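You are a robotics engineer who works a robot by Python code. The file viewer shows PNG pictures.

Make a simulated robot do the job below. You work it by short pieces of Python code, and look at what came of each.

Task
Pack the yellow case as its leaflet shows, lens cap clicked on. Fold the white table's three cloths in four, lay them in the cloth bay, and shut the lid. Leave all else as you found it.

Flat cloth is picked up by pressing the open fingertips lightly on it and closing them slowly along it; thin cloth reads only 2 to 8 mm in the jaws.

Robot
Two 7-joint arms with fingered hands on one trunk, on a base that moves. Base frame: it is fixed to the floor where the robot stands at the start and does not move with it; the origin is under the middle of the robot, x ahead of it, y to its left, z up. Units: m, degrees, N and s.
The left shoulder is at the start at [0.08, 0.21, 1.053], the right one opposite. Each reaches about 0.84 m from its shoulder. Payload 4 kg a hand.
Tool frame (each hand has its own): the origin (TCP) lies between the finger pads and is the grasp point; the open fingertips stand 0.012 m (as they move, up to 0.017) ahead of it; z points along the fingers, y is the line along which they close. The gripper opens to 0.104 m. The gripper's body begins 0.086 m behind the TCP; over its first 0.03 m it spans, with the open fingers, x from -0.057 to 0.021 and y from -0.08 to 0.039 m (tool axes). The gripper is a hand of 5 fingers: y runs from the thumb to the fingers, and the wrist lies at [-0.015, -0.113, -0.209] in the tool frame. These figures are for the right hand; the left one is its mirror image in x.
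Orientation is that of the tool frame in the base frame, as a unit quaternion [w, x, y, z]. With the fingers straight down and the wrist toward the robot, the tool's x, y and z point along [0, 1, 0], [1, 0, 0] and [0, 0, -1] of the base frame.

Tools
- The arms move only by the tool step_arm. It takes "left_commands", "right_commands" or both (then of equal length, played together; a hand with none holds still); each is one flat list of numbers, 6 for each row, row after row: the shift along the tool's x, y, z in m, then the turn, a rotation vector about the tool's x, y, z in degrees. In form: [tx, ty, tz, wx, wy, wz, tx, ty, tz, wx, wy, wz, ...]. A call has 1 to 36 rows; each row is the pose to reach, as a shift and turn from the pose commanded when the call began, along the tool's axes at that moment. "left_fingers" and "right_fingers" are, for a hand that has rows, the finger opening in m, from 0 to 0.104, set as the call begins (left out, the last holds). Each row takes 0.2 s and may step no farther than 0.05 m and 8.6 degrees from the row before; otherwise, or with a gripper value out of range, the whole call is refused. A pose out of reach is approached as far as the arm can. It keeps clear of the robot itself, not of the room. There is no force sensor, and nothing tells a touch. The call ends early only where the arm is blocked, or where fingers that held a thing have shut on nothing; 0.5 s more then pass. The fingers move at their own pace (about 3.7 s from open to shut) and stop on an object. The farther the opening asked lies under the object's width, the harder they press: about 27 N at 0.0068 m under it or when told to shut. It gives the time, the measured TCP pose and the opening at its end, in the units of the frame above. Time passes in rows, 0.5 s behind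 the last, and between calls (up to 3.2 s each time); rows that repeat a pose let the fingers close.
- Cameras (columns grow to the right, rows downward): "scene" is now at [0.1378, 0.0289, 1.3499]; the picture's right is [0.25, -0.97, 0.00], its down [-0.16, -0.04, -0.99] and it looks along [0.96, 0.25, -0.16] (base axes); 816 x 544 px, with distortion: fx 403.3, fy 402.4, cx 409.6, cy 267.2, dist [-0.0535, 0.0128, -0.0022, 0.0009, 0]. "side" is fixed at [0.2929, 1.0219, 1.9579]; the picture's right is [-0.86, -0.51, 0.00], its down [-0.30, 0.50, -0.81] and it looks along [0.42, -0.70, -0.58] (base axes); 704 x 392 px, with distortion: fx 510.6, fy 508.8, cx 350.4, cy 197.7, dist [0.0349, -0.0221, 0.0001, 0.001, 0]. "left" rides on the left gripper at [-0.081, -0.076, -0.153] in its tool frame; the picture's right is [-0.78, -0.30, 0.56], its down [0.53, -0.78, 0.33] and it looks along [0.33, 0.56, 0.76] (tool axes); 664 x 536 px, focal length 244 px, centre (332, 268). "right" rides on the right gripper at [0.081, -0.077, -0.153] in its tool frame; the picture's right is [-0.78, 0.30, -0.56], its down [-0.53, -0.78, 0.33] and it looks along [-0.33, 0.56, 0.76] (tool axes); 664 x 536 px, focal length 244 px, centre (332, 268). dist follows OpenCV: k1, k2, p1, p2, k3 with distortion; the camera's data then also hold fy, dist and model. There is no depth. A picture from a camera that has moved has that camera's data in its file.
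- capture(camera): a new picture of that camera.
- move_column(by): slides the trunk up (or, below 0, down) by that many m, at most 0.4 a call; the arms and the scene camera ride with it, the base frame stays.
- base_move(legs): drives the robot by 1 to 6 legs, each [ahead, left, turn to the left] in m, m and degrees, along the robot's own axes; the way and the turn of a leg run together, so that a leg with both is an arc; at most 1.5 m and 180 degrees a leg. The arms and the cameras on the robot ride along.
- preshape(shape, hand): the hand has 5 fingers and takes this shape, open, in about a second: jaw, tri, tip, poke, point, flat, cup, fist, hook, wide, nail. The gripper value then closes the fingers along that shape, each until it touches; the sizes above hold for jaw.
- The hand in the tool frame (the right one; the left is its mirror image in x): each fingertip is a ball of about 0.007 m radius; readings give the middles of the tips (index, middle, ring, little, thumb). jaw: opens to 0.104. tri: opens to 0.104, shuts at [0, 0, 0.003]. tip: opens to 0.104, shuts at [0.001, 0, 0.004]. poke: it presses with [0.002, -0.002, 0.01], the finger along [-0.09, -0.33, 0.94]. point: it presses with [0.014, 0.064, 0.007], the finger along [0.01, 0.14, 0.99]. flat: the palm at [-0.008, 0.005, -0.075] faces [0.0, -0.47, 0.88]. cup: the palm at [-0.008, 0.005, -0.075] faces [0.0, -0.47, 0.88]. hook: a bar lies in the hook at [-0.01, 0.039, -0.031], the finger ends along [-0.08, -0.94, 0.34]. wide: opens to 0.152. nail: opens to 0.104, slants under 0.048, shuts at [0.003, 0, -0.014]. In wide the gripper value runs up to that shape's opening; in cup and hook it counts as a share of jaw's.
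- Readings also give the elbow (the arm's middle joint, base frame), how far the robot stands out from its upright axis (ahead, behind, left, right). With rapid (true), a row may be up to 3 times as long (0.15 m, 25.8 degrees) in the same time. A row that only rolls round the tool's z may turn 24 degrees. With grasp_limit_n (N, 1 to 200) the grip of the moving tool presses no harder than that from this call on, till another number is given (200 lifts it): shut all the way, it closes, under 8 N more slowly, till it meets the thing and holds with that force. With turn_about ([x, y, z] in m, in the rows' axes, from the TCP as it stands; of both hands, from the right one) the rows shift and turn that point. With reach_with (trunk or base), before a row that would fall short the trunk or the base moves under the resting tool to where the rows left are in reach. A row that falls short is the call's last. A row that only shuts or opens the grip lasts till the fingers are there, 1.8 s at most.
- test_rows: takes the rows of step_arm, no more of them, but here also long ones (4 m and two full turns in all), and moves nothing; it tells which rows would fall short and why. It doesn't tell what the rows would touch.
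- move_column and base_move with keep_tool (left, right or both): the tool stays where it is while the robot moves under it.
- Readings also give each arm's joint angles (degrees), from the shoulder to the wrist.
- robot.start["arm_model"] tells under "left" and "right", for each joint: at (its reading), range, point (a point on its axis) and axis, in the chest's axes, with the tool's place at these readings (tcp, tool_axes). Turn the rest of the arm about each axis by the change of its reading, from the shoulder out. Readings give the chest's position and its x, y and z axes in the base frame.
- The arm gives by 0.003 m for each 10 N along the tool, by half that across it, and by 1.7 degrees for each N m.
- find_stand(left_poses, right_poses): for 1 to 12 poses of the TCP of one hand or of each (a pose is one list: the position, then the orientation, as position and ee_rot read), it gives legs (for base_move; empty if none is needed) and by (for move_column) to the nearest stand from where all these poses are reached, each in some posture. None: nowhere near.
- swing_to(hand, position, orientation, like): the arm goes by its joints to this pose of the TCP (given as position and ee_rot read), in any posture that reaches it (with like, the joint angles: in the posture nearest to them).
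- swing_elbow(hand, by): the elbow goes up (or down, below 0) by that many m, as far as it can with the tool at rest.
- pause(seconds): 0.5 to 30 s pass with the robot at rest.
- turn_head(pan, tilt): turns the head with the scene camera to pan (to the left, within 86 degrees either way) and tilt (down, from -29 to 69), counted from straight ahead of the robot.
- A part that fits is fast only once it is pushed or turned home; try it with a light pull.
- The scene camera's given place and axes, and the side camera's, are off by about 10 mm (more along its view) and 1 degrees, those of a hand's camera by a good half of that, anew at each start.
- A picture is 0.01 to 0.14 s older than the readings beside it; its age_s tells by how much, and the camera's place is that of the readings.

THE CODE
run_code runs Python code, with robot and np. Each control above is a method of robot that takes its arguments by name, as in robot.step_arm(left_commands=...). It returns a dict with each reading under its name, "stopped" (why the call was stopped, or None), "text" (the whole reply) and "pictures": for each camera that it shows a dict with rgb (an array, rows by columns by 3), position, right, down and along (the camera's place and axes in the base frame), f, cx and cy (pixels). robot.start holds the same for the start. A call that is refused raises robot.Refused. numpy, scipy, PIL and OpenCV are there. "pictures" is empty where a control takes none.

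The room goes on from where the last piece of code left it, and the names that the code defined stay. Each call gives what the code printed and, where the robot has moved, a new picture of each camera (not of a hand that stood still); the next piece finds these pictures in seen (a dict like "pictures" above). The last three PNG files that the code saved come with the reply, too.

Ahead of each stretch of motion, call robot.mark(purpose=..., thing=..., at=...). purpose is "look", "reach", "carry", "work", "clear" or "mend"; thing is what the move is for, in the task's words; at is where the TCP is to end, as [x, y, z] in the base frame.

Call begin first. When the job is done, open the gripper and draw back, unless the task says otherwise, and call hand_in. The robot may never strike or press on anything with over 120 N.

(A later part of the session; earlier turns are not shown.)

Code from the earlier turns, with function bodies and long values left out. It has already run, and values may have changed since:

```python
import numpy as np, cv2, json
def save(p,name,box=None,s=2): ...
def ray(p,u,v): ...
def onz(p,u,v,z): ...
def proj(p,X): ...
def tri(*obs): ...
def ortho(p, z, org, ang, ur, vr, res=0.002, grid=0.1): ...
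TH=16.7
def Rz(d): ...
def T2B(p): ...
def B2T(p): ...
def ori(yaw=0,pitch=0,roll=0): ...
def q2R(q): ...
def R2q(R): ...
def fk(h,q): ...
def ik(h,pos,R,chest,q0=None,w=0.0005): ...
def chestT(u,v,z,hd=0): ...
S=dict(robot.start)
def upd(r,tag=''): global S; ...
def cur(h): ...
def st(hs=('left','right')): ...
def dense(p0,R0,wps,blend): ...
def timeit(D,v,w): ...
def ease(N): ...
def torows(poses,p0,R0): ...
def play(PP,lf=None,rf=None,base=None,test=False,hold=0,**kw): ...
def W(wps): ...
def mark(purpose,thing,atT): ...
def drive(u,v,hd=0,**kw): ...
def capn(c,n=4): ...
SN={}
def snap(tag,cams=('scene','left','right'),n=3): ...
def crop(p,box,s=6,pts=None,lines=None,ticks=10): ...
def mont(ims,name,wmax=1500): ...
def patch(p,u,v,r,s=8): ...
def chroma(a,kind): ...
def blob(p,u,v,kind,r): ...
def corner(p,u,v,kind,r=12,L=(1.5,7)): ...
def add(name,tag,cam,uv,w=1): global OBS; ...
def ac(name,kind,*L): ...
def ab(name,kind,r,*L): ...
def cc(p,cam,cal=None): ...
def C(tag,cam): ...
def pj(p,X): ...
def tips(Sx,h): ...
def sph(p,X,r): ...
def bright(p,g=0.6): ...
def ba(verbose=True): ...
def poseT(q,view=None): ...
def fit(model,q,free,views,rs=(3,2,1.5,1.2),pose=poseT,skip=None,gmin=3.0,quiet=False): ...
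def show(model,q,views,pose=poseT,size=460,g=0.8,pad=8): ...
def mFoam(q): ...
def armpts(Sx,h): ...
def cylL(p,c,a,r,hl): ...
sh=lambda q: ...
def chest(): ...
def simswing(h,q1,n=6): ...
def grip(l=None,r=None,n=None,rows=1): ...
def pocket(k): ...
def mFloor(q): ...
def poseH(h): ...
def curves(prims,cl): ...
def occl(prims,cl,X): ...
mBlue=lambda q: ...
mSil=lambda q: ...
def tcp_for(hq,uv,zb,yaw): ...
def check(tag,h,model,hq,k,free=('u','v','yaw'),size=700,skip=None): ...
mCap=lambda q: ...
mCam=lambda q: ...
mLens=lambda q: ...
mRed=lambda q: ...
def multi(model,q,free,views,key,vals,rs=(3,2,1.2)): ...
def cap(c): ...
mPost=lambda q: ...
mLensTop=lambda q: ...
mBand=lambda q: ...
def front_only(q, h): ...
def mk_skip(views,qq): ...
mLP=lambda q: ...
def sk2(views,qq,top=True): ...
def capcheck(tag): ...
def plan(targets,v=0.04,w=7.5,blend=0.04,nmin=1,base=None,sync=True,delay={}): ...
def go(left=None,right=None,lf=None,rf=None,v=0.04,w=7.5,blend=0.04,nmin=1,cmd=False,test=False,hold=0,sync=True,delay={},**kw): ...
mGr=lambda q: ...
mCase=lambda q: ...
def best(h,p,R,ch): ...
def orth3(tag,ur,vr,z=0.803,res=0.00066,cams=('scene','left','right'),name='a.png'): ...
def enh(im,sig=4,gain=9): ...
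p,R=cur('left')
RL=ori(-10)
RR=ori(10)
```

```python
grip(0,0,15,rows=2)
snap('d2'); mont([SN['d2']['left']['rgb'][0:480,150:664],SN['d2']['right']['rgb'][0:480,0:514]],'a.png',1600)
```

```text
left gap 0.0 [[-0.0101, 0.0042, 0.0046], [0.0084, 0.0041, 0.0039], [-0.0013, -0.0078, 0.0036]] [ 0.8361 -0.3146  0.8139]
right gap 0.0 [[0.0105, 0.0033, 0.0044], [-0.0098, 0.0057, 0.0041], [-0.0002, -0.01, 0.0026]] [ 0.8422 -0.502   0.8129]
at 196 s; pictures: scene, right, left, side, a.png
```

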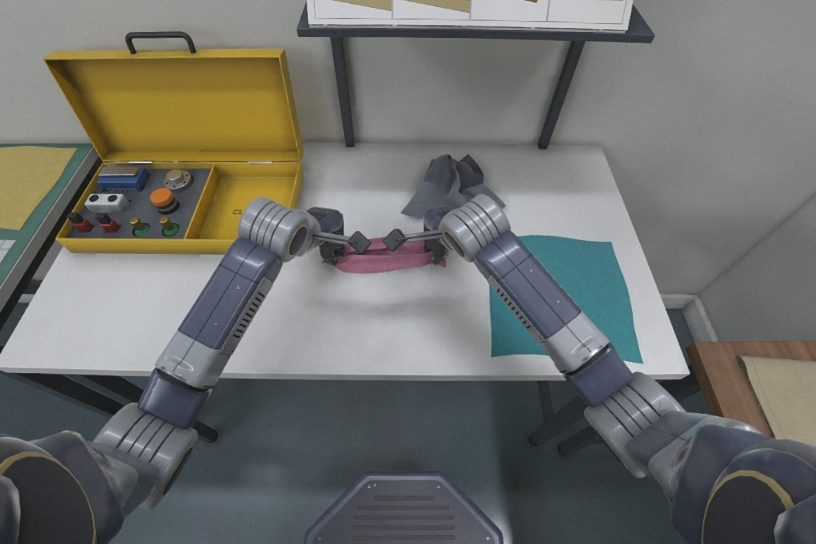

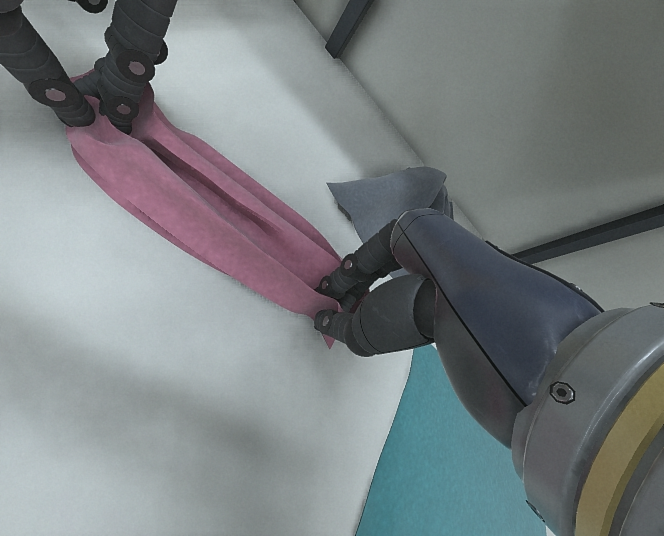

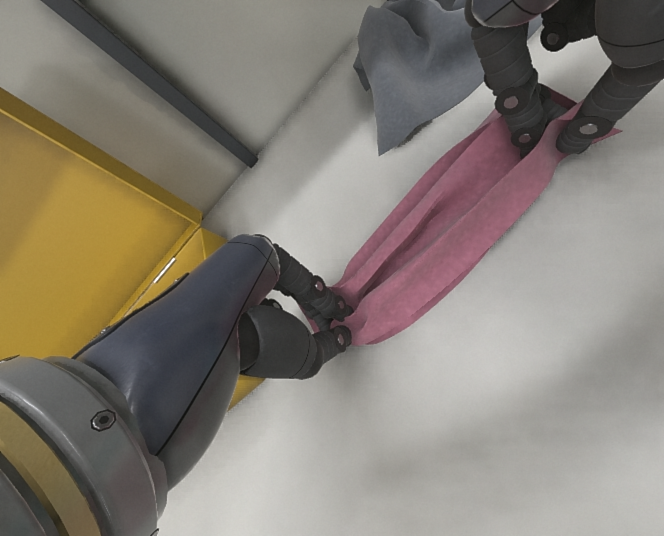

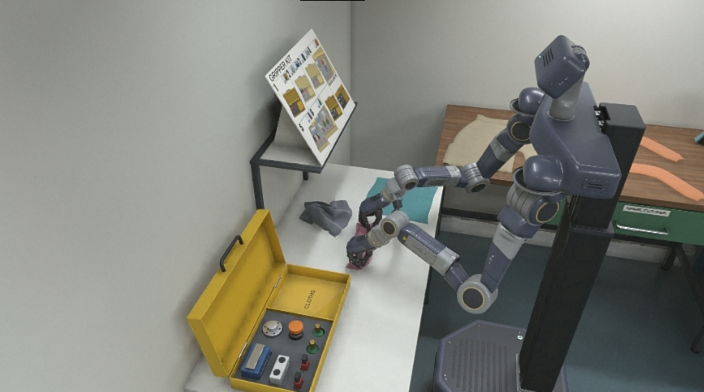

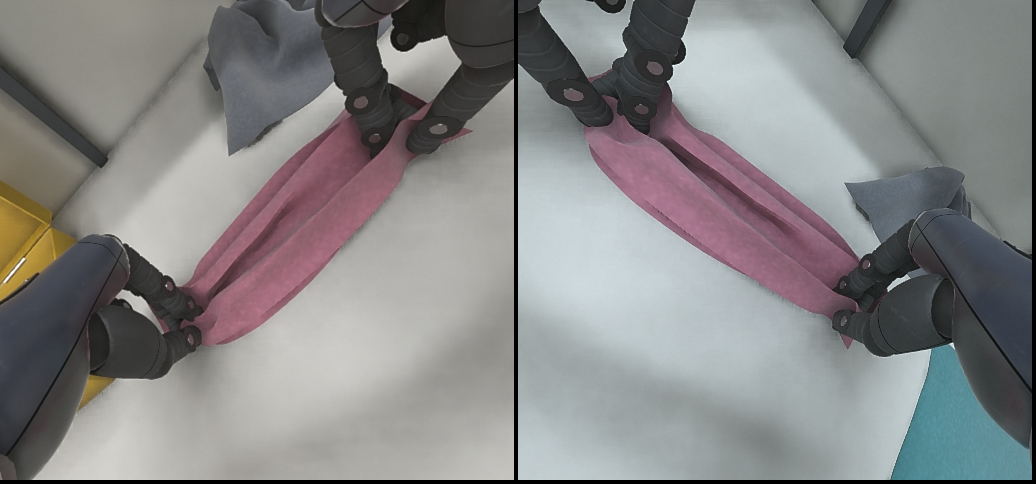

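```python
print([(j['range']) for j in robot.start['arm_model']['left']['joints']] if 'joints' in robot.start['arm_model']['left'] else robot.start['arm_model']['left'])
for pit in (0,15,30):
    go(left=[((0.825,-0.313,0.86),RL),((0.69,-0.311,1.01),ori(-10,pit))],right=[((0.829,-0.504,0.86),RR),((0.69,-0.506,1.01),ori(10,pit))],test=True)
```

```text
{'at': [68.57, 101.05, -29.99, 84.99, 83.62, -115.34, 16.5], 'range': [[-107.0, 107.0], [-66.0, 124.0], [-147.0, 147.0], [2.0, 147.0], [-164.0, 164.0], [-115.0, 115.0], [-172.0, 172.0]], 'point': [[0.077, 0.2083, 0.0706], [0.0772, 0.2084, 0.0006], [0.1094, 0.2906, 0.0181], [0.1766, 0.4892, 0.0418], [0.2116, 0.4457, 0.1224], [0.2998, 0.3932, 0.2987], [0.3421, 0.3933, 0.2429]], 'axis': [[-0.0026, -0.0015, 1.0], [0.9309, -0.3653, 0.0019], [-0.358, -0.9133, -0.194], [0.8425, -0.2265, -0.4887], [-0.4321, 0.2574, -0.8643], [-0.2258, -0.9588, -0.1726], [-0.6041, -0.0012, 0.7969]], 'slides': [False, False, False, False, False, False, False], 'tcp': [0.4139, 0.3785, 0.0898], 'tool_axes': [[-0.0005, 1.0, 0.0011], [1.0, 0.0005, 0.0028], [0.0028, 0.0011, -1.0]]}
8 rows; every row is in reach
left fingertips at the last pose, as now bent (base frame): [[0.756, -0.109, 1.002], [0.754, -0.091, 1.003], [0.74, -0.076, 1.07], [0.739, -0.064, 1.075], [0.743, -0.101, 1.004]]
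right fingertips at the last pose, as now bent (base frame): [[0.805, -0.276, 1.004], [0.817, -0.294, 1.004], [0.812, -0.313, 1.071], [0.817, -0.323, 1.077], [0.798, -0.292, 1.005]]
8 rows; every row is in reach
left fingertips at the last pose, as now bent (base frame): [[0.757, -0.108, 1.004], [0.755, -0.091, 1.005], [0.724, -0.078, 1.065], [0.722, -0.066, 1.07], [0.744, -0.101, 1.003]]
right fingertips at the last pose, as now bent (base frame): [[0.805, -0.276, 1.005], [0.818, -0.293, 1.006], [0.798, -0.32, 1.067], [0.801, -0.33, 1.073], [0.799, -0.291, 1.003]]
8 rows; left hand would fall short: row 8 (row 8: the arm would meet the robot's body; short by 0.007 m and 1.0 degrees; the last pose is in reach with the trunk moved by 0.05 m; with reach_with the robot looks for a place from which the rows are in reach)
left fingertips at the last pose, as now bent (base frame): [[0.758, -0.108, 1.005], [0.755, -0.091, 1.006], [0.71, -0.08, 1.057], [0.707, -0.068, 1.062], [0.746, -0.101, 1.001]]
right fingertips at the last pose, as now bent (base frame): [[0.806, -0.275, 1.006], [0.818, -0.293, 1.008], [0.785, -0.327, 1.059], [0.787, -0.338, 1.064], [0.801, -0.291, 1.0]]
at 196 s; pictures: scene, side
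```

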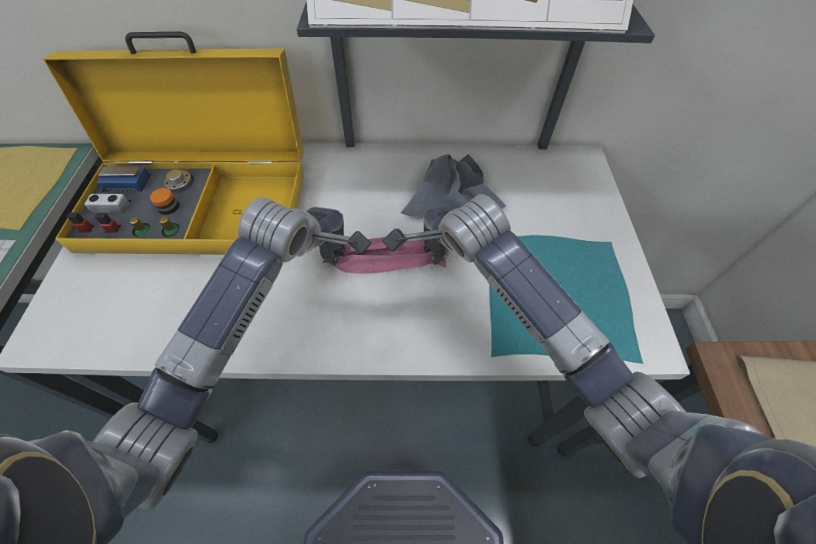

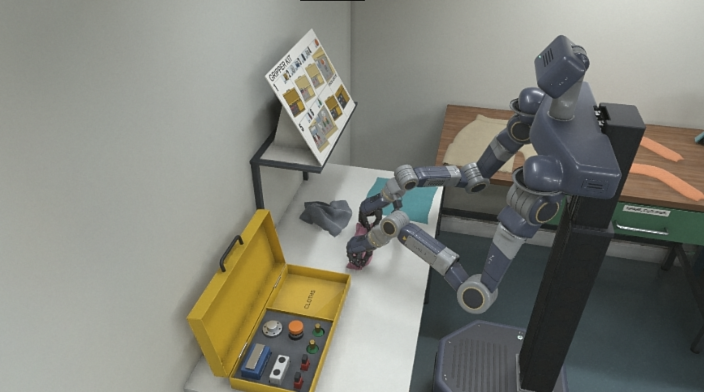

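```python
mark('work','pink cloth',(0.70,-0.312,1.015))
go(left=[((0.830,-0.3135,0.86),RL,0.02),((0.70,-0.311,1.015),ori(-10,8))],right=[((0.834,-0.5035,0.86),RR,0.02),((0.70,-0.505,1.015),ori(10,8))],v=0.03)
st(); snap('d3',['scene','left','right','side'])
```

```text
left off target by [ 0.001  -0.0012 -0.0034]
right off target by [ 0.0003  0.0002 -0.0022]
t 198.5 base T [ 0.2952 -0.4448] 0.3 chest z 1.2026 head [-0.1, 56.0]
left [ 0.701  -0.3122  1.0116] y [ 0.975 -0.172  0.14 ] z [ 0.137 -0.028 -0.99 ] gap 0.0 tri q [35.9, 34.2, -52.3, 135.6, 19.1, -109.0, 26.3] elb [ 0.494 -0.131  0.948]
right [ 0.7003 -0.5048  1.0128] y [0.976 0.171 0.135] z [ 0.133  0.025 -0.991] gap 0.0 tri q [15.4, 38.5, -53.1, 130.4, 8.4, -114.1, 38.8] elb [ 0.546 -0.718  0.961]
at 199 s; pictures: scene, right, left, side
```

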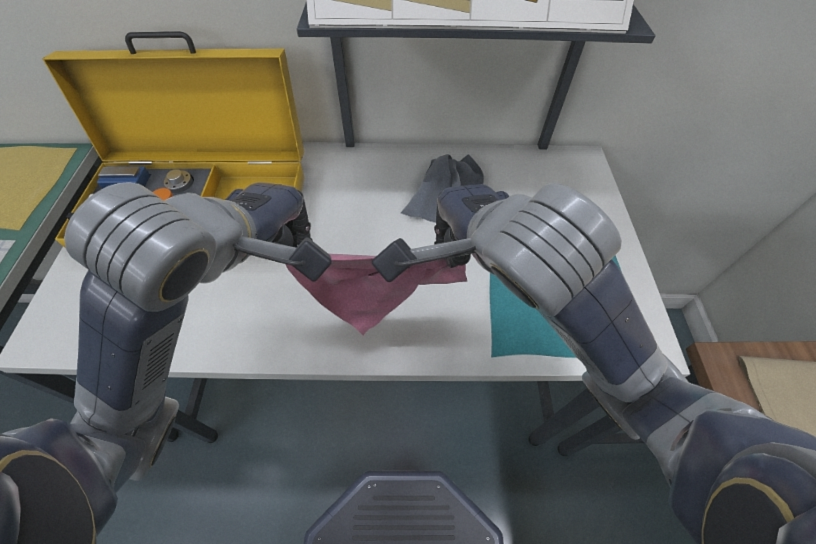

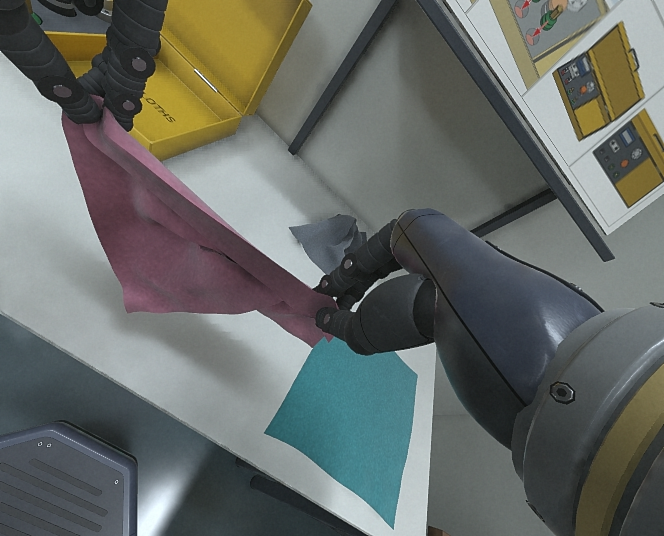

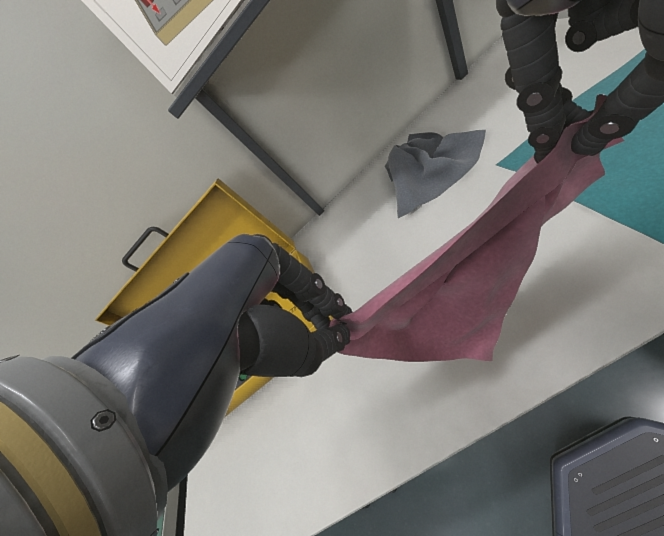

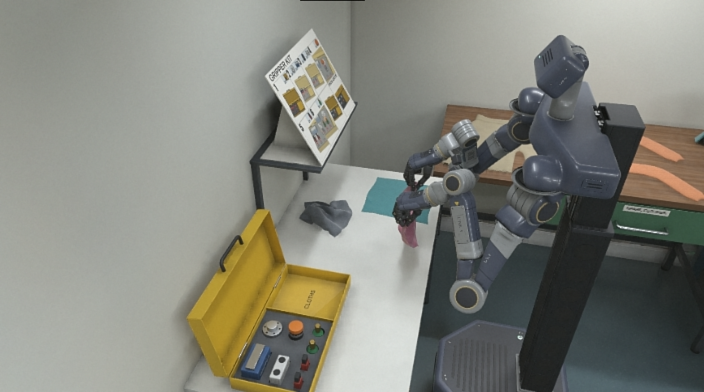

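```python
import cv2
def zoom(im,x0,y0,x1,y1,k=3,g=0.75):
    a=im[y0:y1,x0:x1].astype(np.float32)/255
    a=(a**g*255).clip(0,255).astype(np.uint8)
    return cv2.resize(a,None,fx=k,fy=k,interpolation=cv2.INTER_CUBIC)
mont([zoom(SN['d3']['left']['rgb'],400,70,664,370,3),zoom(SN['d3']['right']['rgb'],110,160,380,370,3)],'a.png',1700)
mont([zoom(SN['d3']['scene']['rgb'],270,220,490,345,5),zoom(SN['d2']['left']['rgb'],490,70,640,190,5)],'b.png',1200)
```

```text
at 199 s; pictures: a.png, b.png
```

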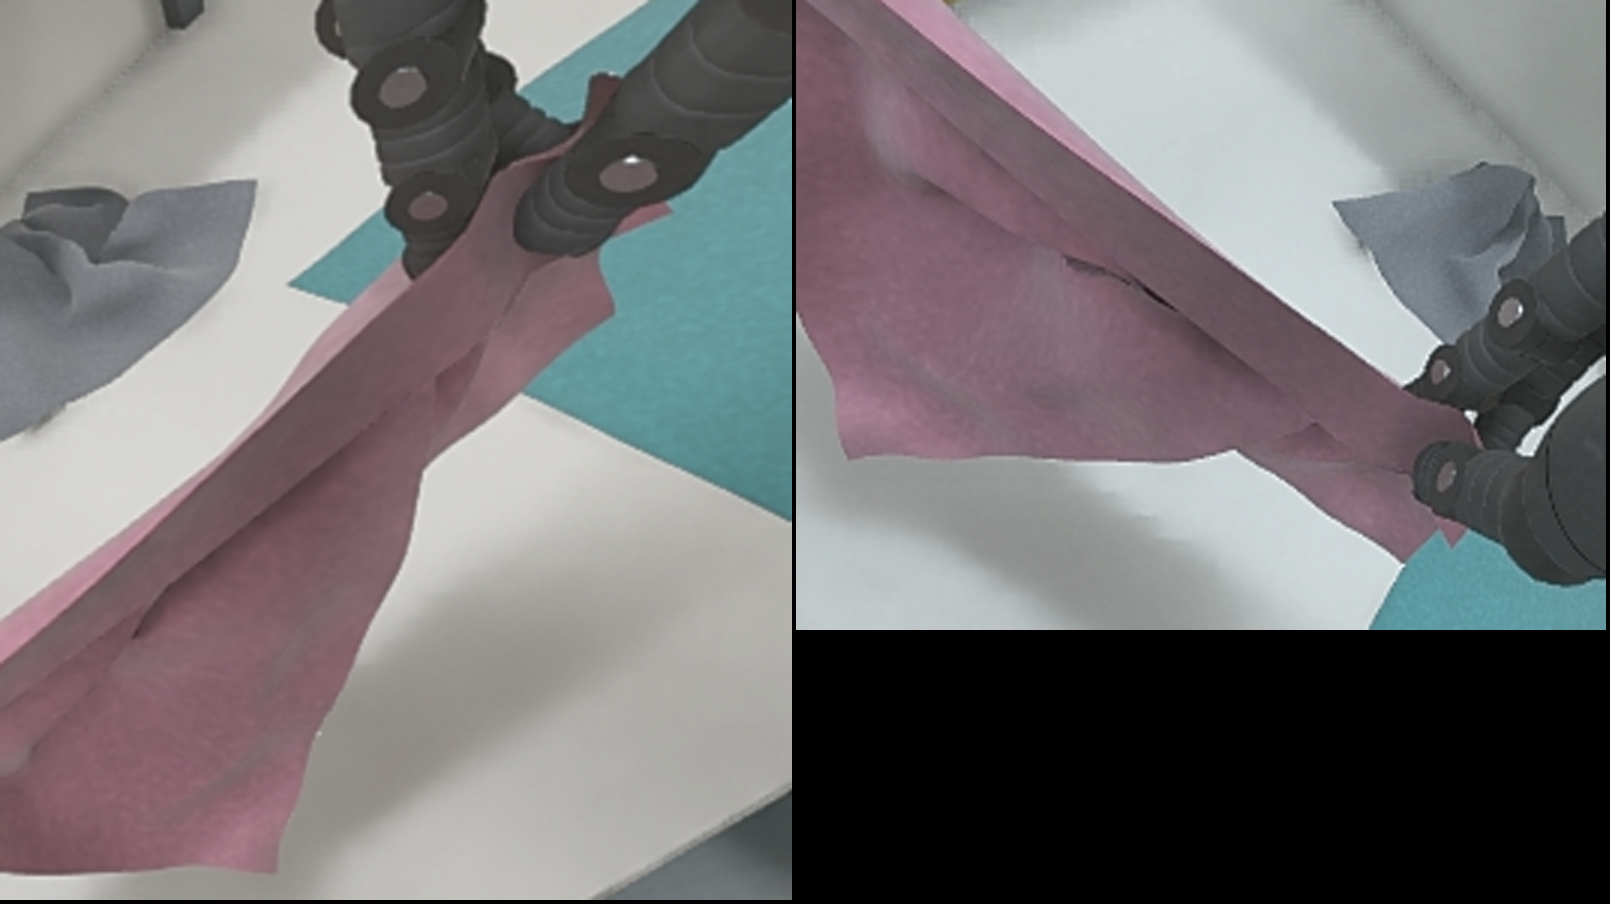

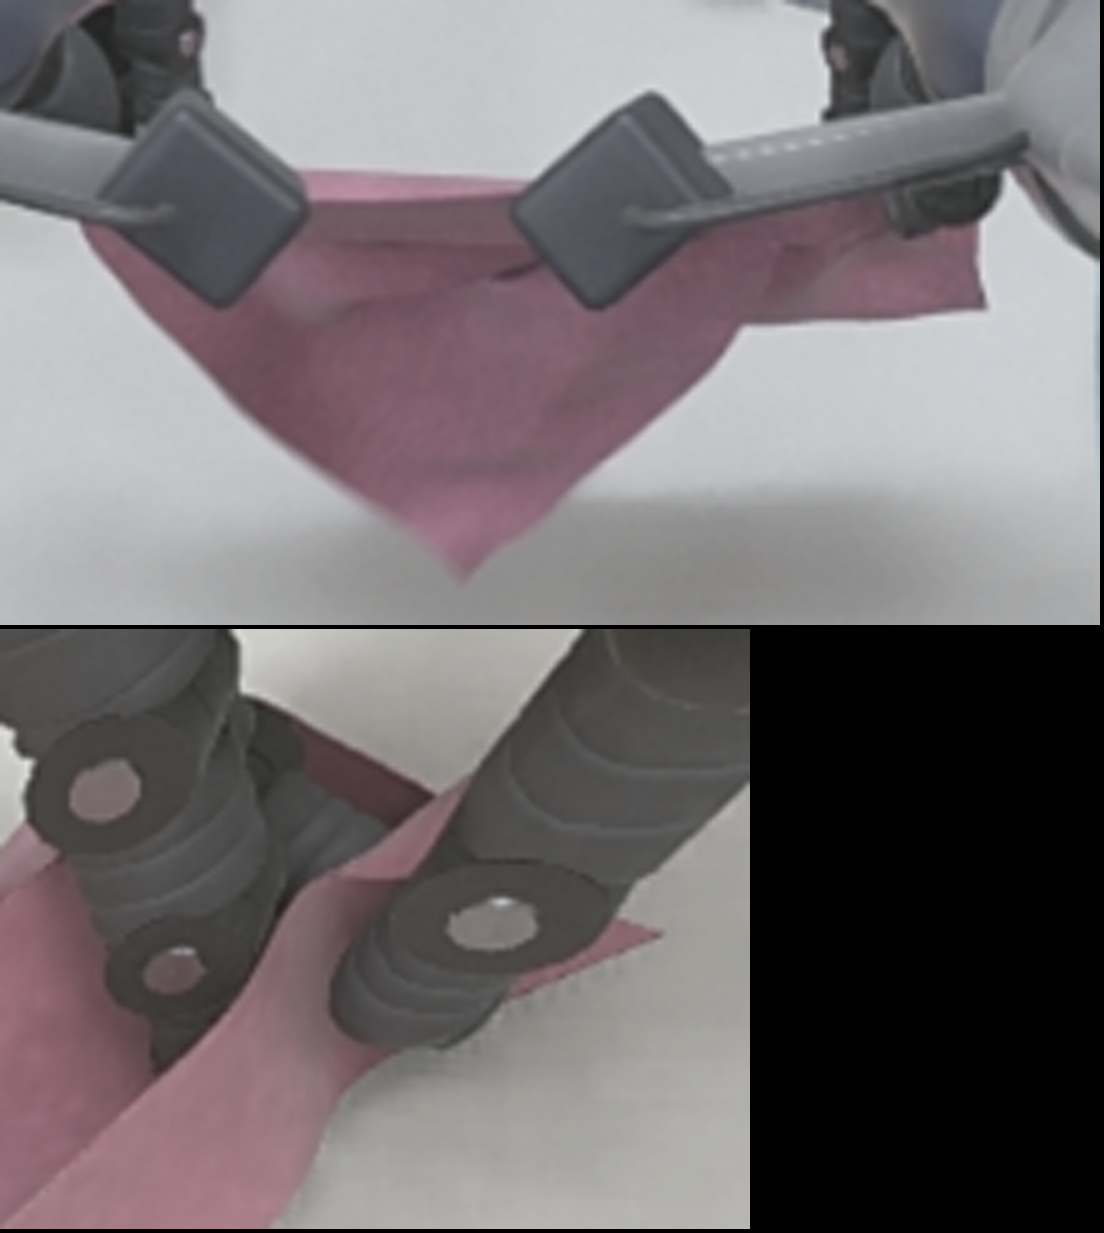

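```python
X,e=tri((C('d3','left'),492,360),(C('d3','right'),126,311),(C('d3','scene'),363,334)); print('FL',B2T(X),e)
print(Rz(-TH)@ori(0,0,50), Rz(-TH)@ori(0,0,-50))
for pit,u in ((30,0.80),(40,0.80),(20,0.82)):
    go(left=[((u,-0.33,1.11),ori(-10,pit))],right=[((0.76,-0.56,0.98),ori(10,10,45))],test=True)
```

```text
FL [ 0.6549 -0.3843  0.8662] [0.0004, 0.0012, 0.0012]
[[ 0.      1.      0.    ]
 [ 0.6428  0.      0.766 ]
 [ 0.766   0.     -0.6428]] [[ 0.      1.     -0.    ]
 [ 0.6428  0.     -0.766 ]
 [-0.766   0.     -0.6428]]
8 rows; every row is in reach
left fingertips at the last pose, as now bent (base frame): [[0.868, -0.093, 1.109], [0.865, -0.074, 1.109], [0.822, -0.065, 1.165], [0.817, -0.053, 1.17], [0.856, -0.086, 1.105]]
right fingertips at the last pose, as now bent (base frame): [[0.887, -0.307, 0.985], [0.898, -0.321, 0.972], [0.91, -0.38, 1.008], [0.916, -0.391, 1.003], [0.882, -0.321, 0.977]]
8 rows; every row is in reach
left fingertips at the last pose, as now bent (base frame): [[0.869, -0.093, 1.11], [0.865, -0.074, 1.11], [0.813, -0.066, 1.158], [0.807, -0.054, 1.162], [0.857, -0.086, 1.104]]
right fingertips at the last pose, as now bent (base frame): [[0.887, -0.307, 0.985], [0.898, -0.321, 0.972], [0.91, -0.38, 1.008], [0.916, -0.391, 1.003], [0.882, -0.321, 0.977]]
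8 rows; every row is in reach
left fingertips at the last pose, as now bent (base frame): [[0.887, -0.087, 1.107], [0.884, -0.069, 1.108], [0.851, -0.058, 1.17], [0.847, -0.046, 1.176], [0.874, -0.081, 1.105]]
right fingertips at the last pose, as now bent (base frame): [[0.887, -0.307, 0.985], [0.898, -0.321, 0.972], [0.91, -0.38, 1.008], [0.916, -0.391, 1.003], [0.882, -0.321, 0.977]]
at 199 s; pictures: scene, side
```

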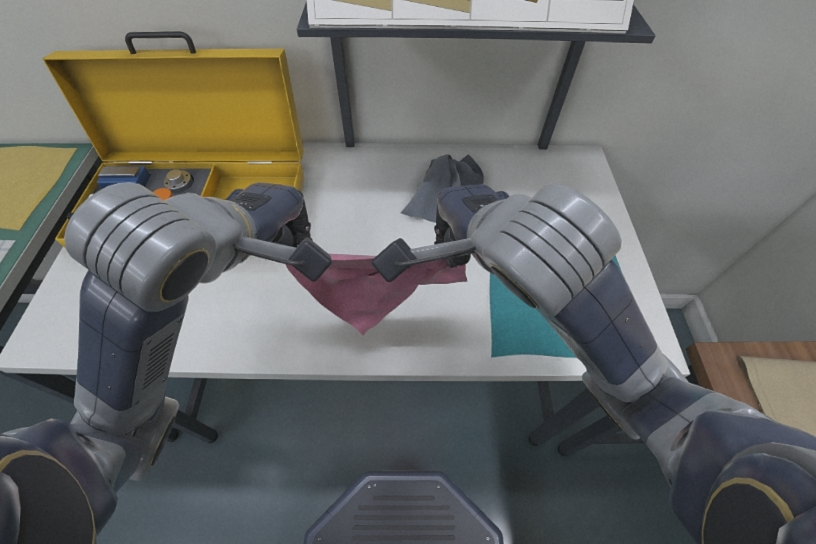

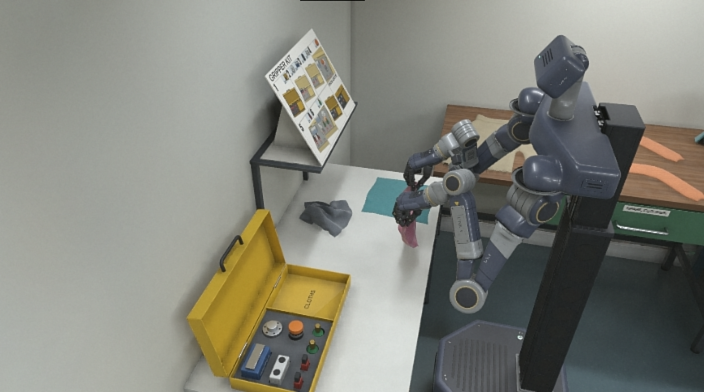

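```python
mark('mend','pink cloth',(0.78,-0.33,1.11))
go(left=[((0.71,-0.312,1.02),ori(-10,10),0.006),((0.78,-0.33,1.115),ori(-10,25))],right=[((0.708,-0.505,1.018),ori(10,8),0.004),((0.76,-0.56,0.98),ori(10,10,45))],rf=0.05,v=0.03,blend=0.005)
st(); snap('d4',['scene','left','right','side'])
```

```text
right off target by [ 0.0005 -0.002   0.0009]
t 201.8 base T [ 0.2952 -0.4448] 0.3 chest z 1.2025 head [-0.1, 56.0]
left [ 0.7802 -0.3288  1.1158] y [ 0.892 -0.161  0.423] z [ 0.418 -0.068 -0.906] gap 0.0 tri q [26.8, 51.6, -42.6, 127.8, 20.4, -101.1, 30.2] elb [ 0.57  -0.122  1.005]
right [ 0.7605 -0.562   0.9809] y [0.969 0.171 0.176] z [-0.     0.717 -0.697] gap 0.0498 tri q [42.9, 15.9, -29.2, 111.4, 59.2, -82.6, 6.6] elb [ 0.42  -0.709  0.909]
at 204 s; pictures: scene, right, left, side
```

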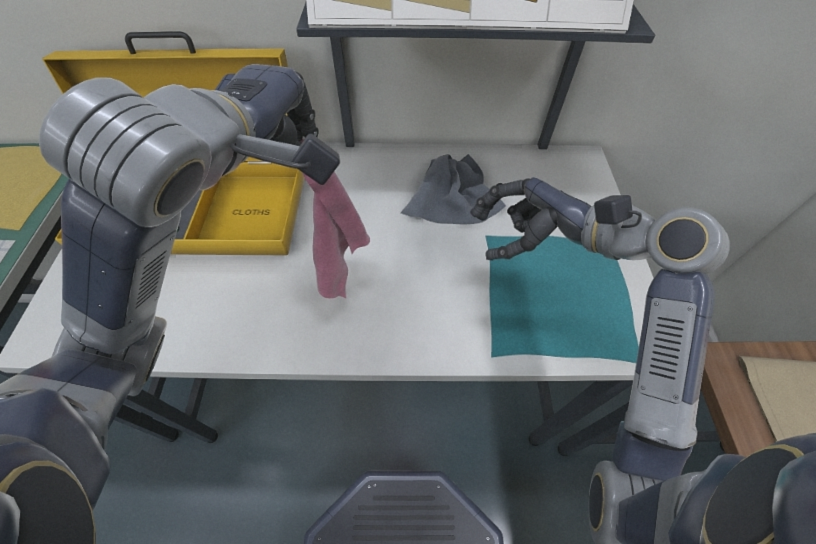

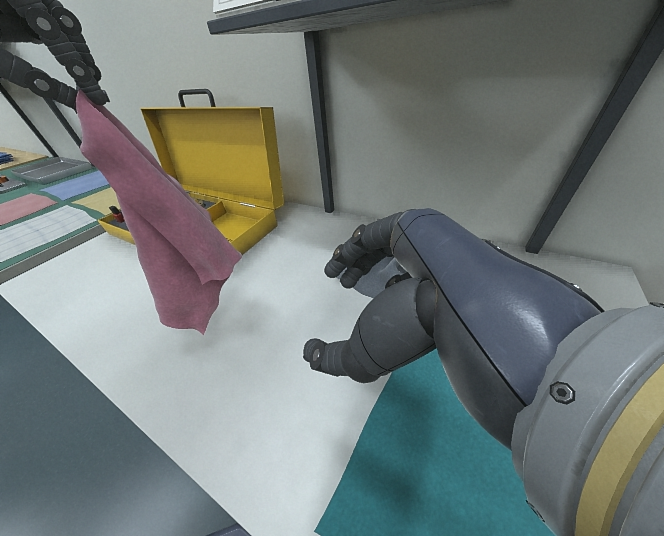

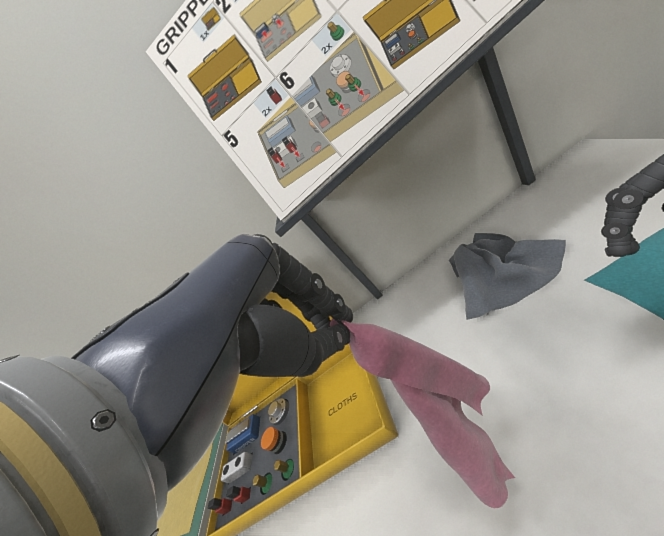

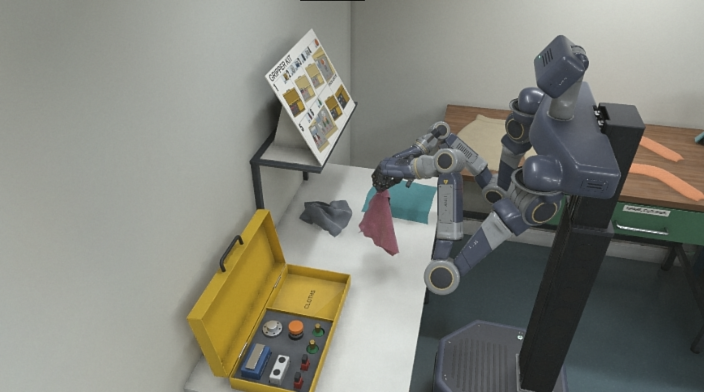

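```python
snap('d5',['scene','left','right','side'])
mont([zoom(SN['d5']['left']['rgb'],330,300,540,520,4),zoom(SN['d5']['right']['rgb'],60,80,270,350,3)],'a.png',1700)
mont([zoom(SN['d5']['scene']['rgb'],290,150,400,310,5),zoom(SN['d5']['side']['rgb'],340,160,430,270,7)],'b.png',1400)
```

```text
at 204 s; pictures: a.png, b.png
```

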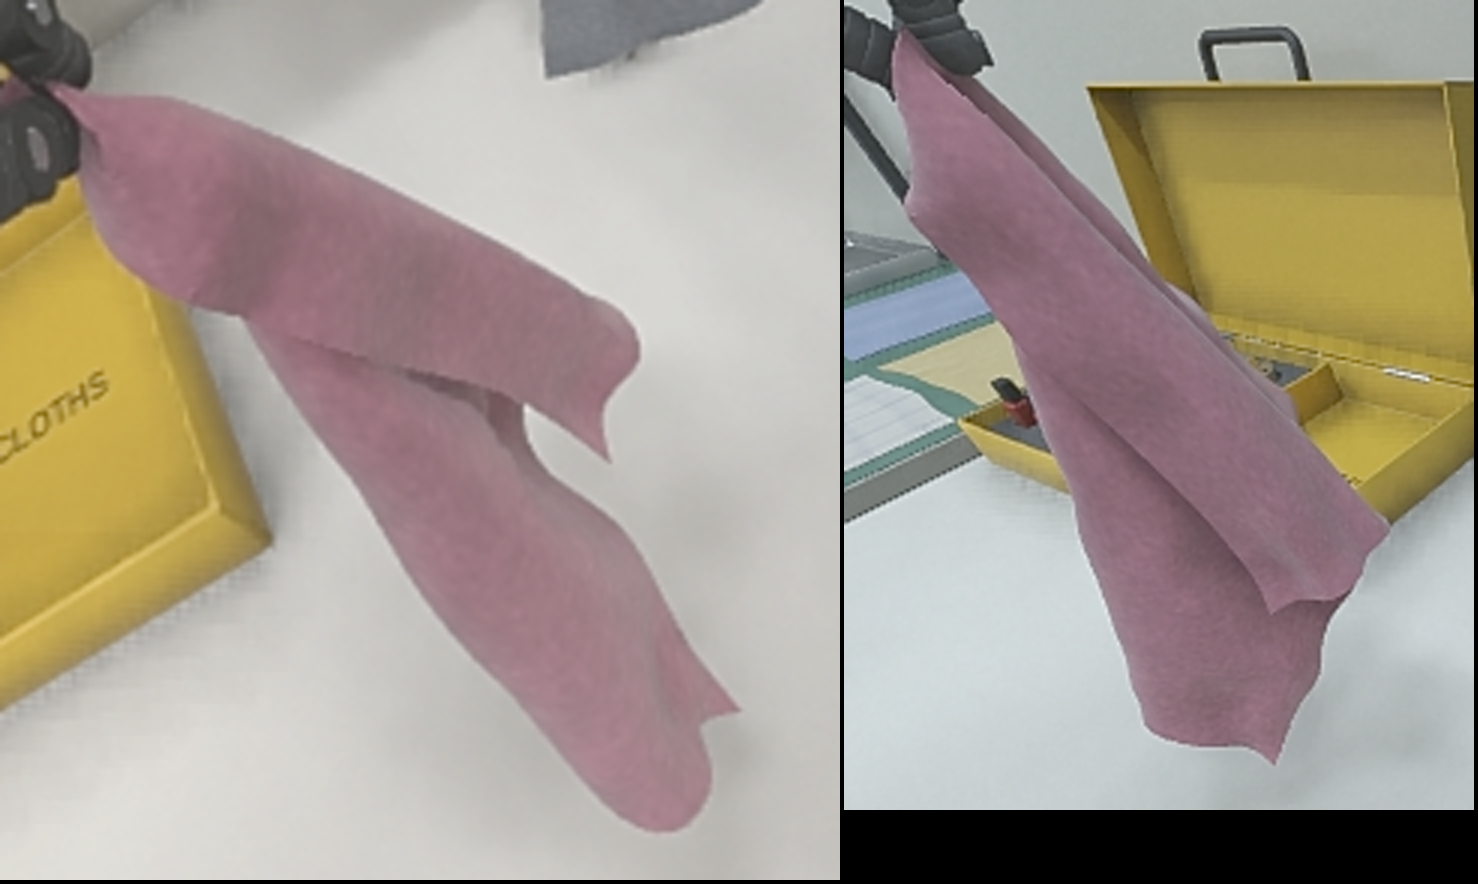

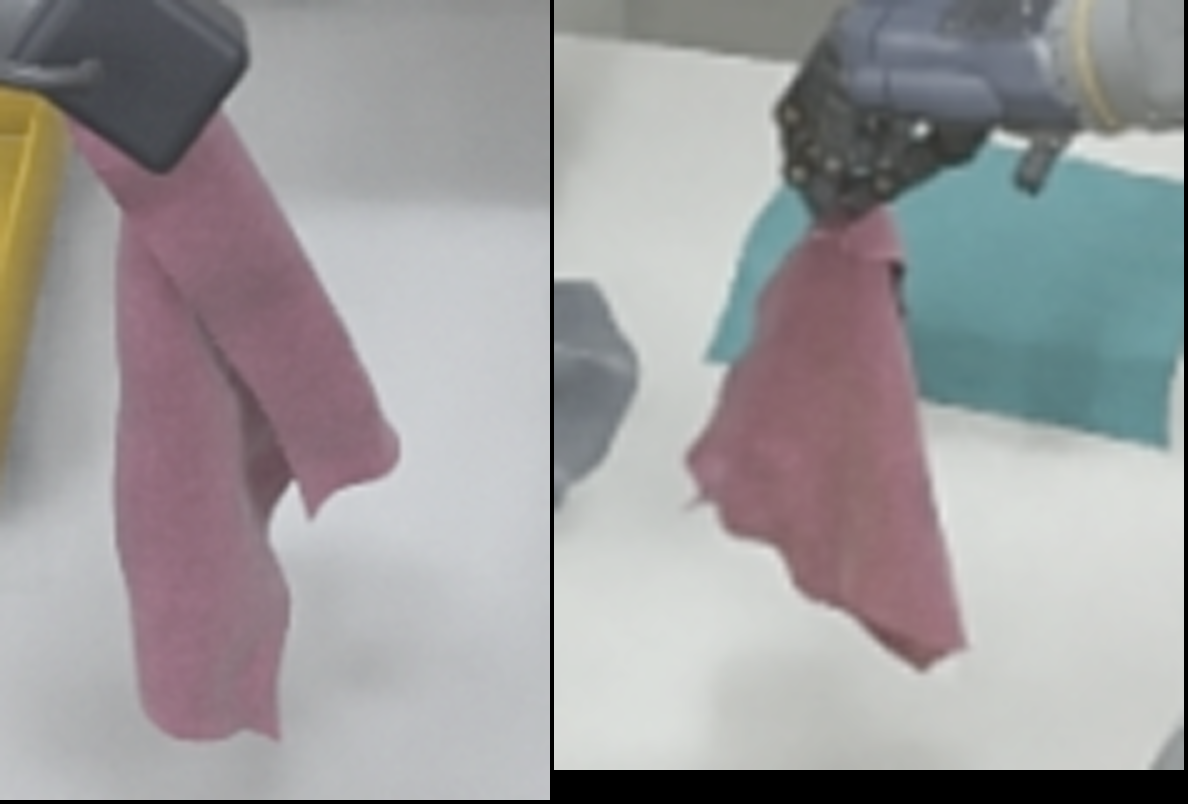

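```python
cl,cr,cs=C('d5','left'),C('d5','right'),C('d5','scene')
def T3(*o):
    X,e=tri(*o); return B2T(X).round(4),e
print('NR',T3((cl,482.2,415.2),(cr,202.7,283.4),(cs,351.8,253.6)))
print('FR',T3((cl,514.7,477.4),(cr,204,334.7),(cs,345.4,297.8)))
print('bulge',T3((cl,488,384),(cr,241,255.4),(cs,369,239)))
for c in (cl,cr,cs): print(B2T(c['position']))
# free edge of the wing: polyline in the right and the left pictures
er=np.array([(1273,611),(1255,565),(1200,512),(1130,445),(1070,392),(1030,358),(1005,325),(960,265),(910,212)],float); er=np.c_[60+(er[:,0]-844)/3-0.33,80+er[:,1]/3-0.33]
el=np.array([(610,462),(570,432),(520,402),(450,378),(380,362),(310,342),(245,318),(190,300),(140,270),(100,225)],float); el=np.c_[330+el[:,0]/4-0.37,300+el[:,1]/4-0.37]
def dens(P,n=40): return np.vstack([np.linspace(P[i],P[i+1],n,endpoint=False) for i in range(len(P)-1)]+[P[-1:]])
eL=dens(el)
for p in er:
    res=[tri((cr,*p),(cl,*q)) for q in eL]; k=int(np.argmin([sum(e) for X,e in res])); X=res[k][0]
    print(B2T(X).round(3),res[k][1],(pj(cs,X)[0]-[290,150])*5)
```

```text
NR (array([ 0.7641, -0.3654,  0.9191]), [0.0007, 0.001, 0.0006])
FR (array([ 0.7344, -0.3481,  0.8339]), [0.0002, 0.0002, 0.0002])
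bulge (array([ 0.7948, -0.3919,  0.9286]), [0.0129, 0.0207, 0.008])
[ 0.6376 -0.3895  1.2264]
[ 0.6623 -0.6291  1.1267]
[ 0.403  -0.4488  1.4186]
[ 0.765 -0.364  0.919] [0.0001, 0.0001] [304.5064 513.753 ]
[ 0.771 -0.36   0.939] [0.0001, 0.0001] [283.2362 459.0714]
[ 0.765 -0.357  0.97 ] [0.0, 0.0] [258.8687 408.3966]
[ 0.76  -0.351  1.002] [0.0, 0.0] [220.0338 348.6297]
[ 0.755 -0.347  1.025] [0.0, 0.0] [189.4073 305.8471]
[ 0.752 -0.345  1.038] [0.0, 0.0] [173.2469 280.2529]
[ 0.753 -0.341  1.048] [0.0, 0.0] [150.0465 250.1132]
[ 0.754 -0.334  1.065] [0.0, 0.0] [112.3562 196.2521]
[ 0.753 -0.332  1.08 ] [0.0, 0.0] [ 89.2239 155.3413]
at 204 s; pictures: none, as the robot has not moved
```

```python
def zr(P): P=np.array(P,float); return np.c_[60+(P[:,0]-844)/3-0.33,80+P[:,1]/3-0.33]
def zl(P): P=np.array(P,float); return np.c_[330+P[:,0]/4-0.37,300+P[:,1]/4-0.37]
def zs(P): P=np.array(P,float); return np.c_[290+P[:,0]/5-0.4,150+P[:,1]/5-0.4]
br=zr([(1273,611),(1300,601),(1335,598),(1358,575),(1375,548),(1388,527)])
bl=dens(zl([(610,462),(603,430),(610,400),(628,378),(639,352),(635,328),(618,308),(590,297)]))
bs=dens(zs([(311,520),(330,494),(360,483),(388,472),(401,452),(396,430),(384,415)]))
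for p in br:
    res=[tri((cr,*p),(cl,*q)) for q in bl]; k=int(np.argmin([sum(e) for X,e in res])); X=res[k][0]
    res2=[tri((cr,*p),(cs,*q)) for q in bs]; k2=int(np.argmin([sum(e) for X,e in res2]))
    print(B2T(X).round(3),res[k][1],B2T(res2[k2][0]).round(3),res2[k2][1])
# visual hull slices
def mask(c):
    im=c['rgb'].astype(int); return (im[...,0]>im[...,1]+22)&(im[...,2]>im[...,1]+3)
cside=C('d5','side')
cams=[cl,cr,cs]
us=np.arange(0.70,0.88,0.001); vs=np.arange(-0.28,-0.43,-0.001)
ims=[]
for z in (0.93,0.945,0.96,0.99):
    U,V=np.meshgrid(us[::-1],vs,indexing='ij'); P=np.c_[U.ravel(),V.ravel(),np.full(U.size,z)]@Rz(TH).T
    out=np.zeros((U.size,3),np.uint8)
    for i,c in enumerate(cams):
        q=pj(c,P).round().astype(int); m=mask(c); ok=(q[:,0]>=0)&(q[:,0]<m.shape[1])&(q[:,1]>=0)&(q[:,1]<m.shape[0])
        out[ok,i]=m[q[ok,1],q[ok,0]]*255
    q=pj(cside,P).round().astype(int); ms=mask(cside)[q[:,1],q[:,0]]; out[~ms]//=2
    im=cv2.resize(out.reshape(*U.shape,3),None,fx=2.6,fy=2.6,interpolation=cv2.INTER_NEAREST)
    for u in np.arange(0.70,0.88,0.02): y=int((0.879-u)*2600); cv2.line(im,(0,y),(im.shape[1],y),(128,128,128),1); cv2.putText(im,'%.2f'%u,(0,y),0,0.4,(255,128,0))
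    for v in np.arange(-0.30,-0.43,-0.02): x=int((-0.28-v)*2600); cv2.line(im,(x,0),(x,im.shape[0]),(128,128,128),1); cv2.putText(im,'%.2f'%v,(x-20,12),0,0.4,(255,128,0))
    ims.append(im)
mont(ims,'a.png',1700)
```

```text
[ 0.765 -0.366  0.92 ] [0.0, 0.0] [ 0.764 -0.367  0.921] [0.0, 0.0]
[ 0.774 -0.373  0.921] [0.0, 0.0] [ 0.773 -0.374  0.922] [0.0, 0.0]
[ 0.78  -0.389  0.923] [0.0, 0.0] [ 0.78  -0.389  0.923] [0.0, 0.0]
[ 0.793 -0.39   0.925] [0.0, 0.0] [ 0.793 -0.391  0.926] [0.0, 0.0]
[ 0.802 -0.388  0.927] [0.0054, 0.0054] [ 0.805 -0.386  0.925] [0.0039, 0.0039]
[ 0.805 -0.39   0.931] [0.0107, 0.0107] [ 0.811 -0.386  0.926] [0.0091, 0.0091]
at 204 s; pictures: a.png
```

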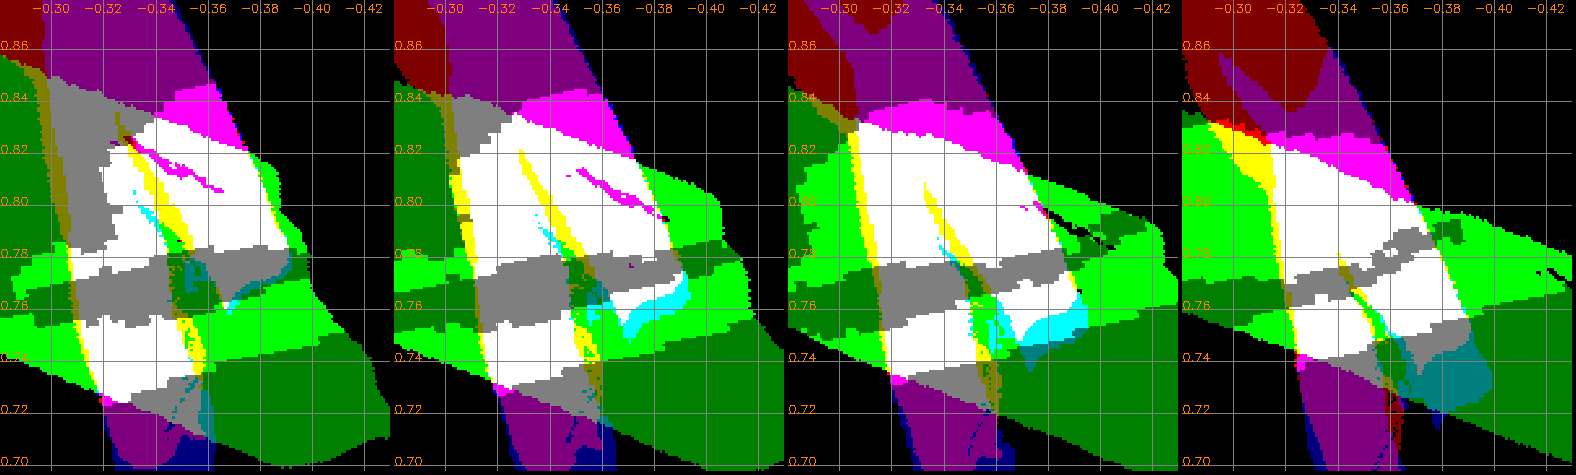

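```python
Rg=ori(0,0,72)
mark('reach','pink cloth',(0.793,-0.377,0.953))
go(right=[((0.793,-0.44,0.968),Rg),((0.793,-0.377,0.953),Rg,0.02)],rf=0.075,v=0.035,blend=0.02)
st(('right',)); snap('d6',['scene','left','right'])
mont([zoom(SN['d6']['left']['rgb'],380,280,620,520,3),zoom(SN['d6']['right']['rgb'],200,180,440,420,3)],'a.png',1700)
```

```text
t 206.4 base T [ 0.2952 -0.4448] 0.3 chest z 1.2025 head [-0.1, 56.0]
right [ 0.7927 -0.376   0.9521] y [1.    0.002 0.   ] z [-0.002  0.949 -0.314] gap 0.075 tri q [18.8, 10.8, -37.5, 97.1, 54.3, -43.1, 31.5] elb [ 0.413 -0.681  0.905]
at 206 s; pictures: scene, right, side, a.png
```

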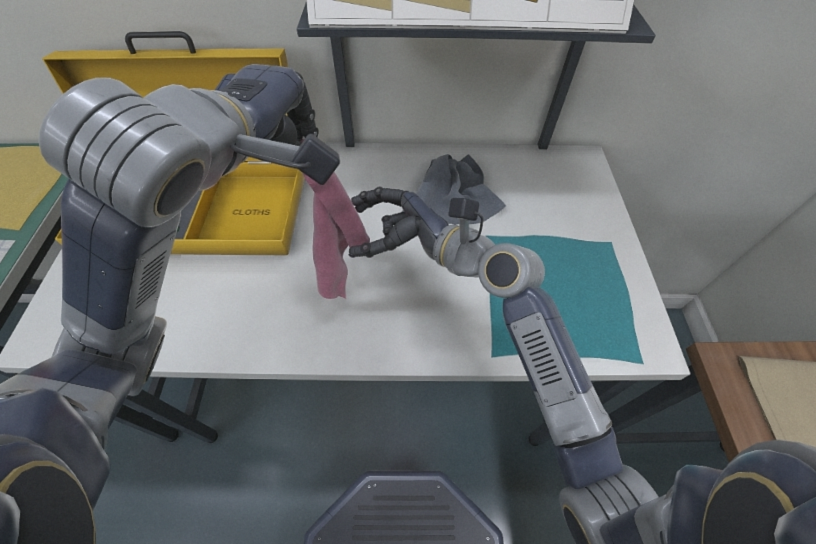

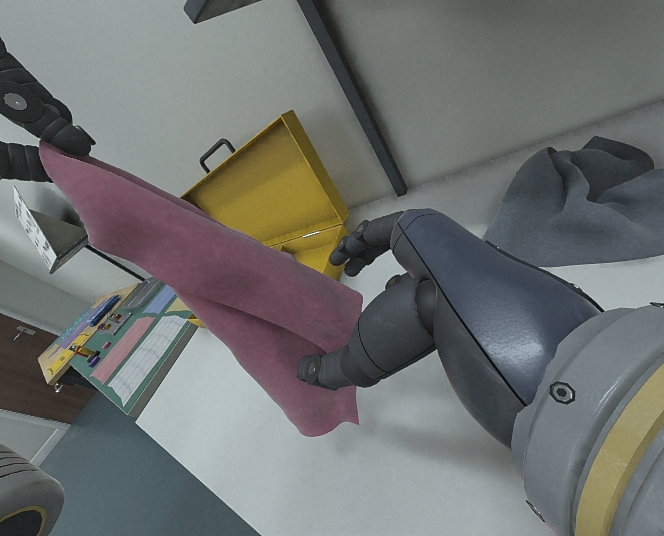

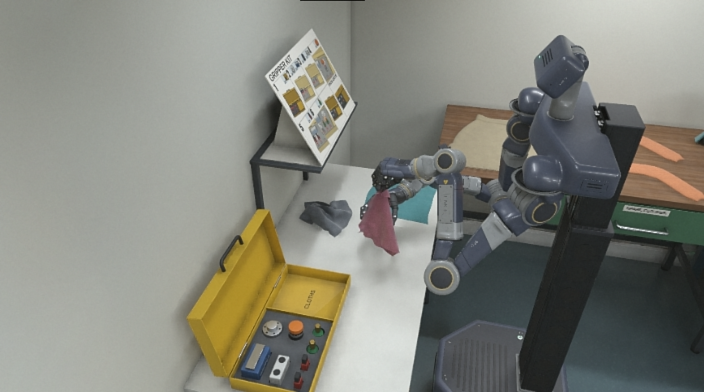

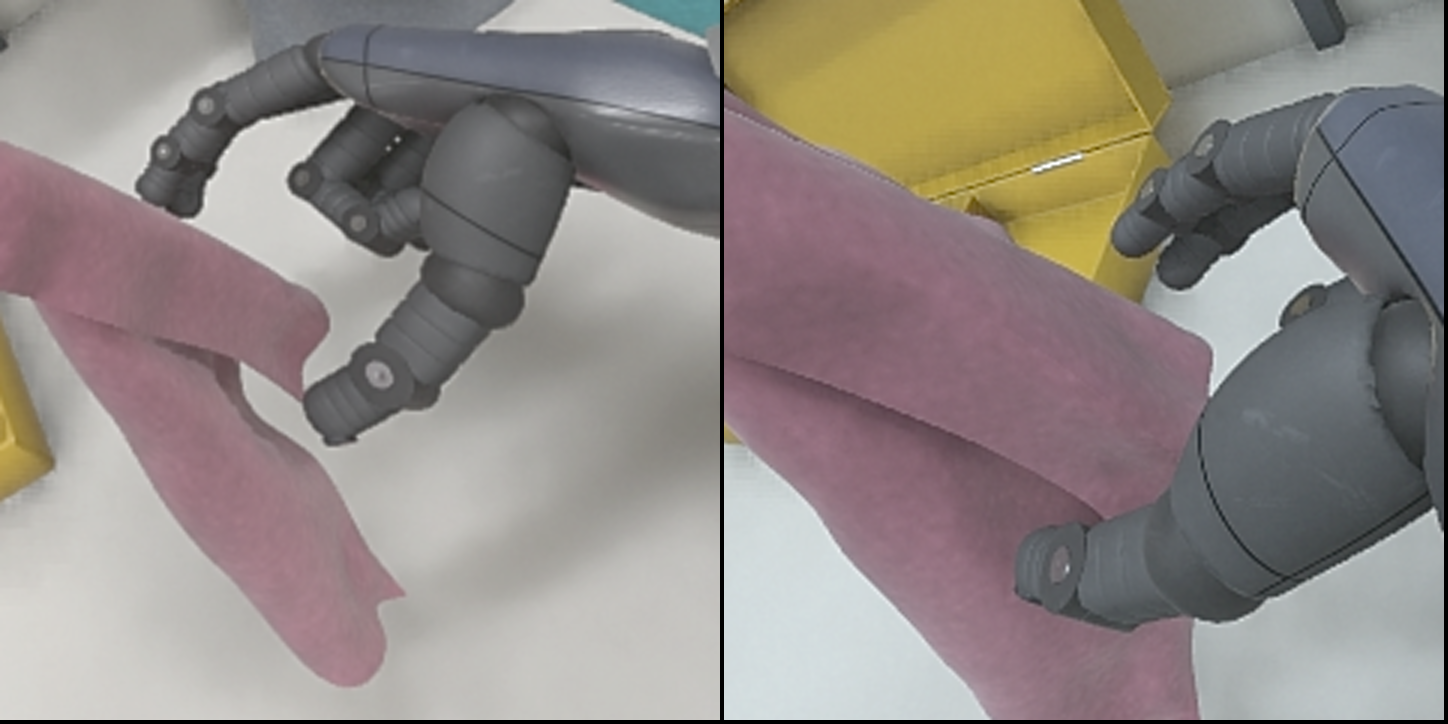

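```python
r=upd(robot.step_arm(right_commands=[0,0,0.004,0,0,0, 0,0,0.008,0,0,0],right_fingers=0.055,grasp_limit_n=15))
grip(r=0,rows=2)
snap('d7',['scene','left','right'])
mont([zoom(SN['d7']['left']['rgb'],380,280,620,520,3),zoom(SN['d7']['right']['rgb'],200,180,440,420,3)],'a.png',1700)
```

```text
right gap 0.0 [[0.0093, 0.0004, 0.0028], [-0.0068, 0.0022, 0.004], [-0.0009, -0.0085, 0.0027]] [ 0.7929 -0.3689  0.9499]
at 212 s; pictures: scene, right, side, a.png
```

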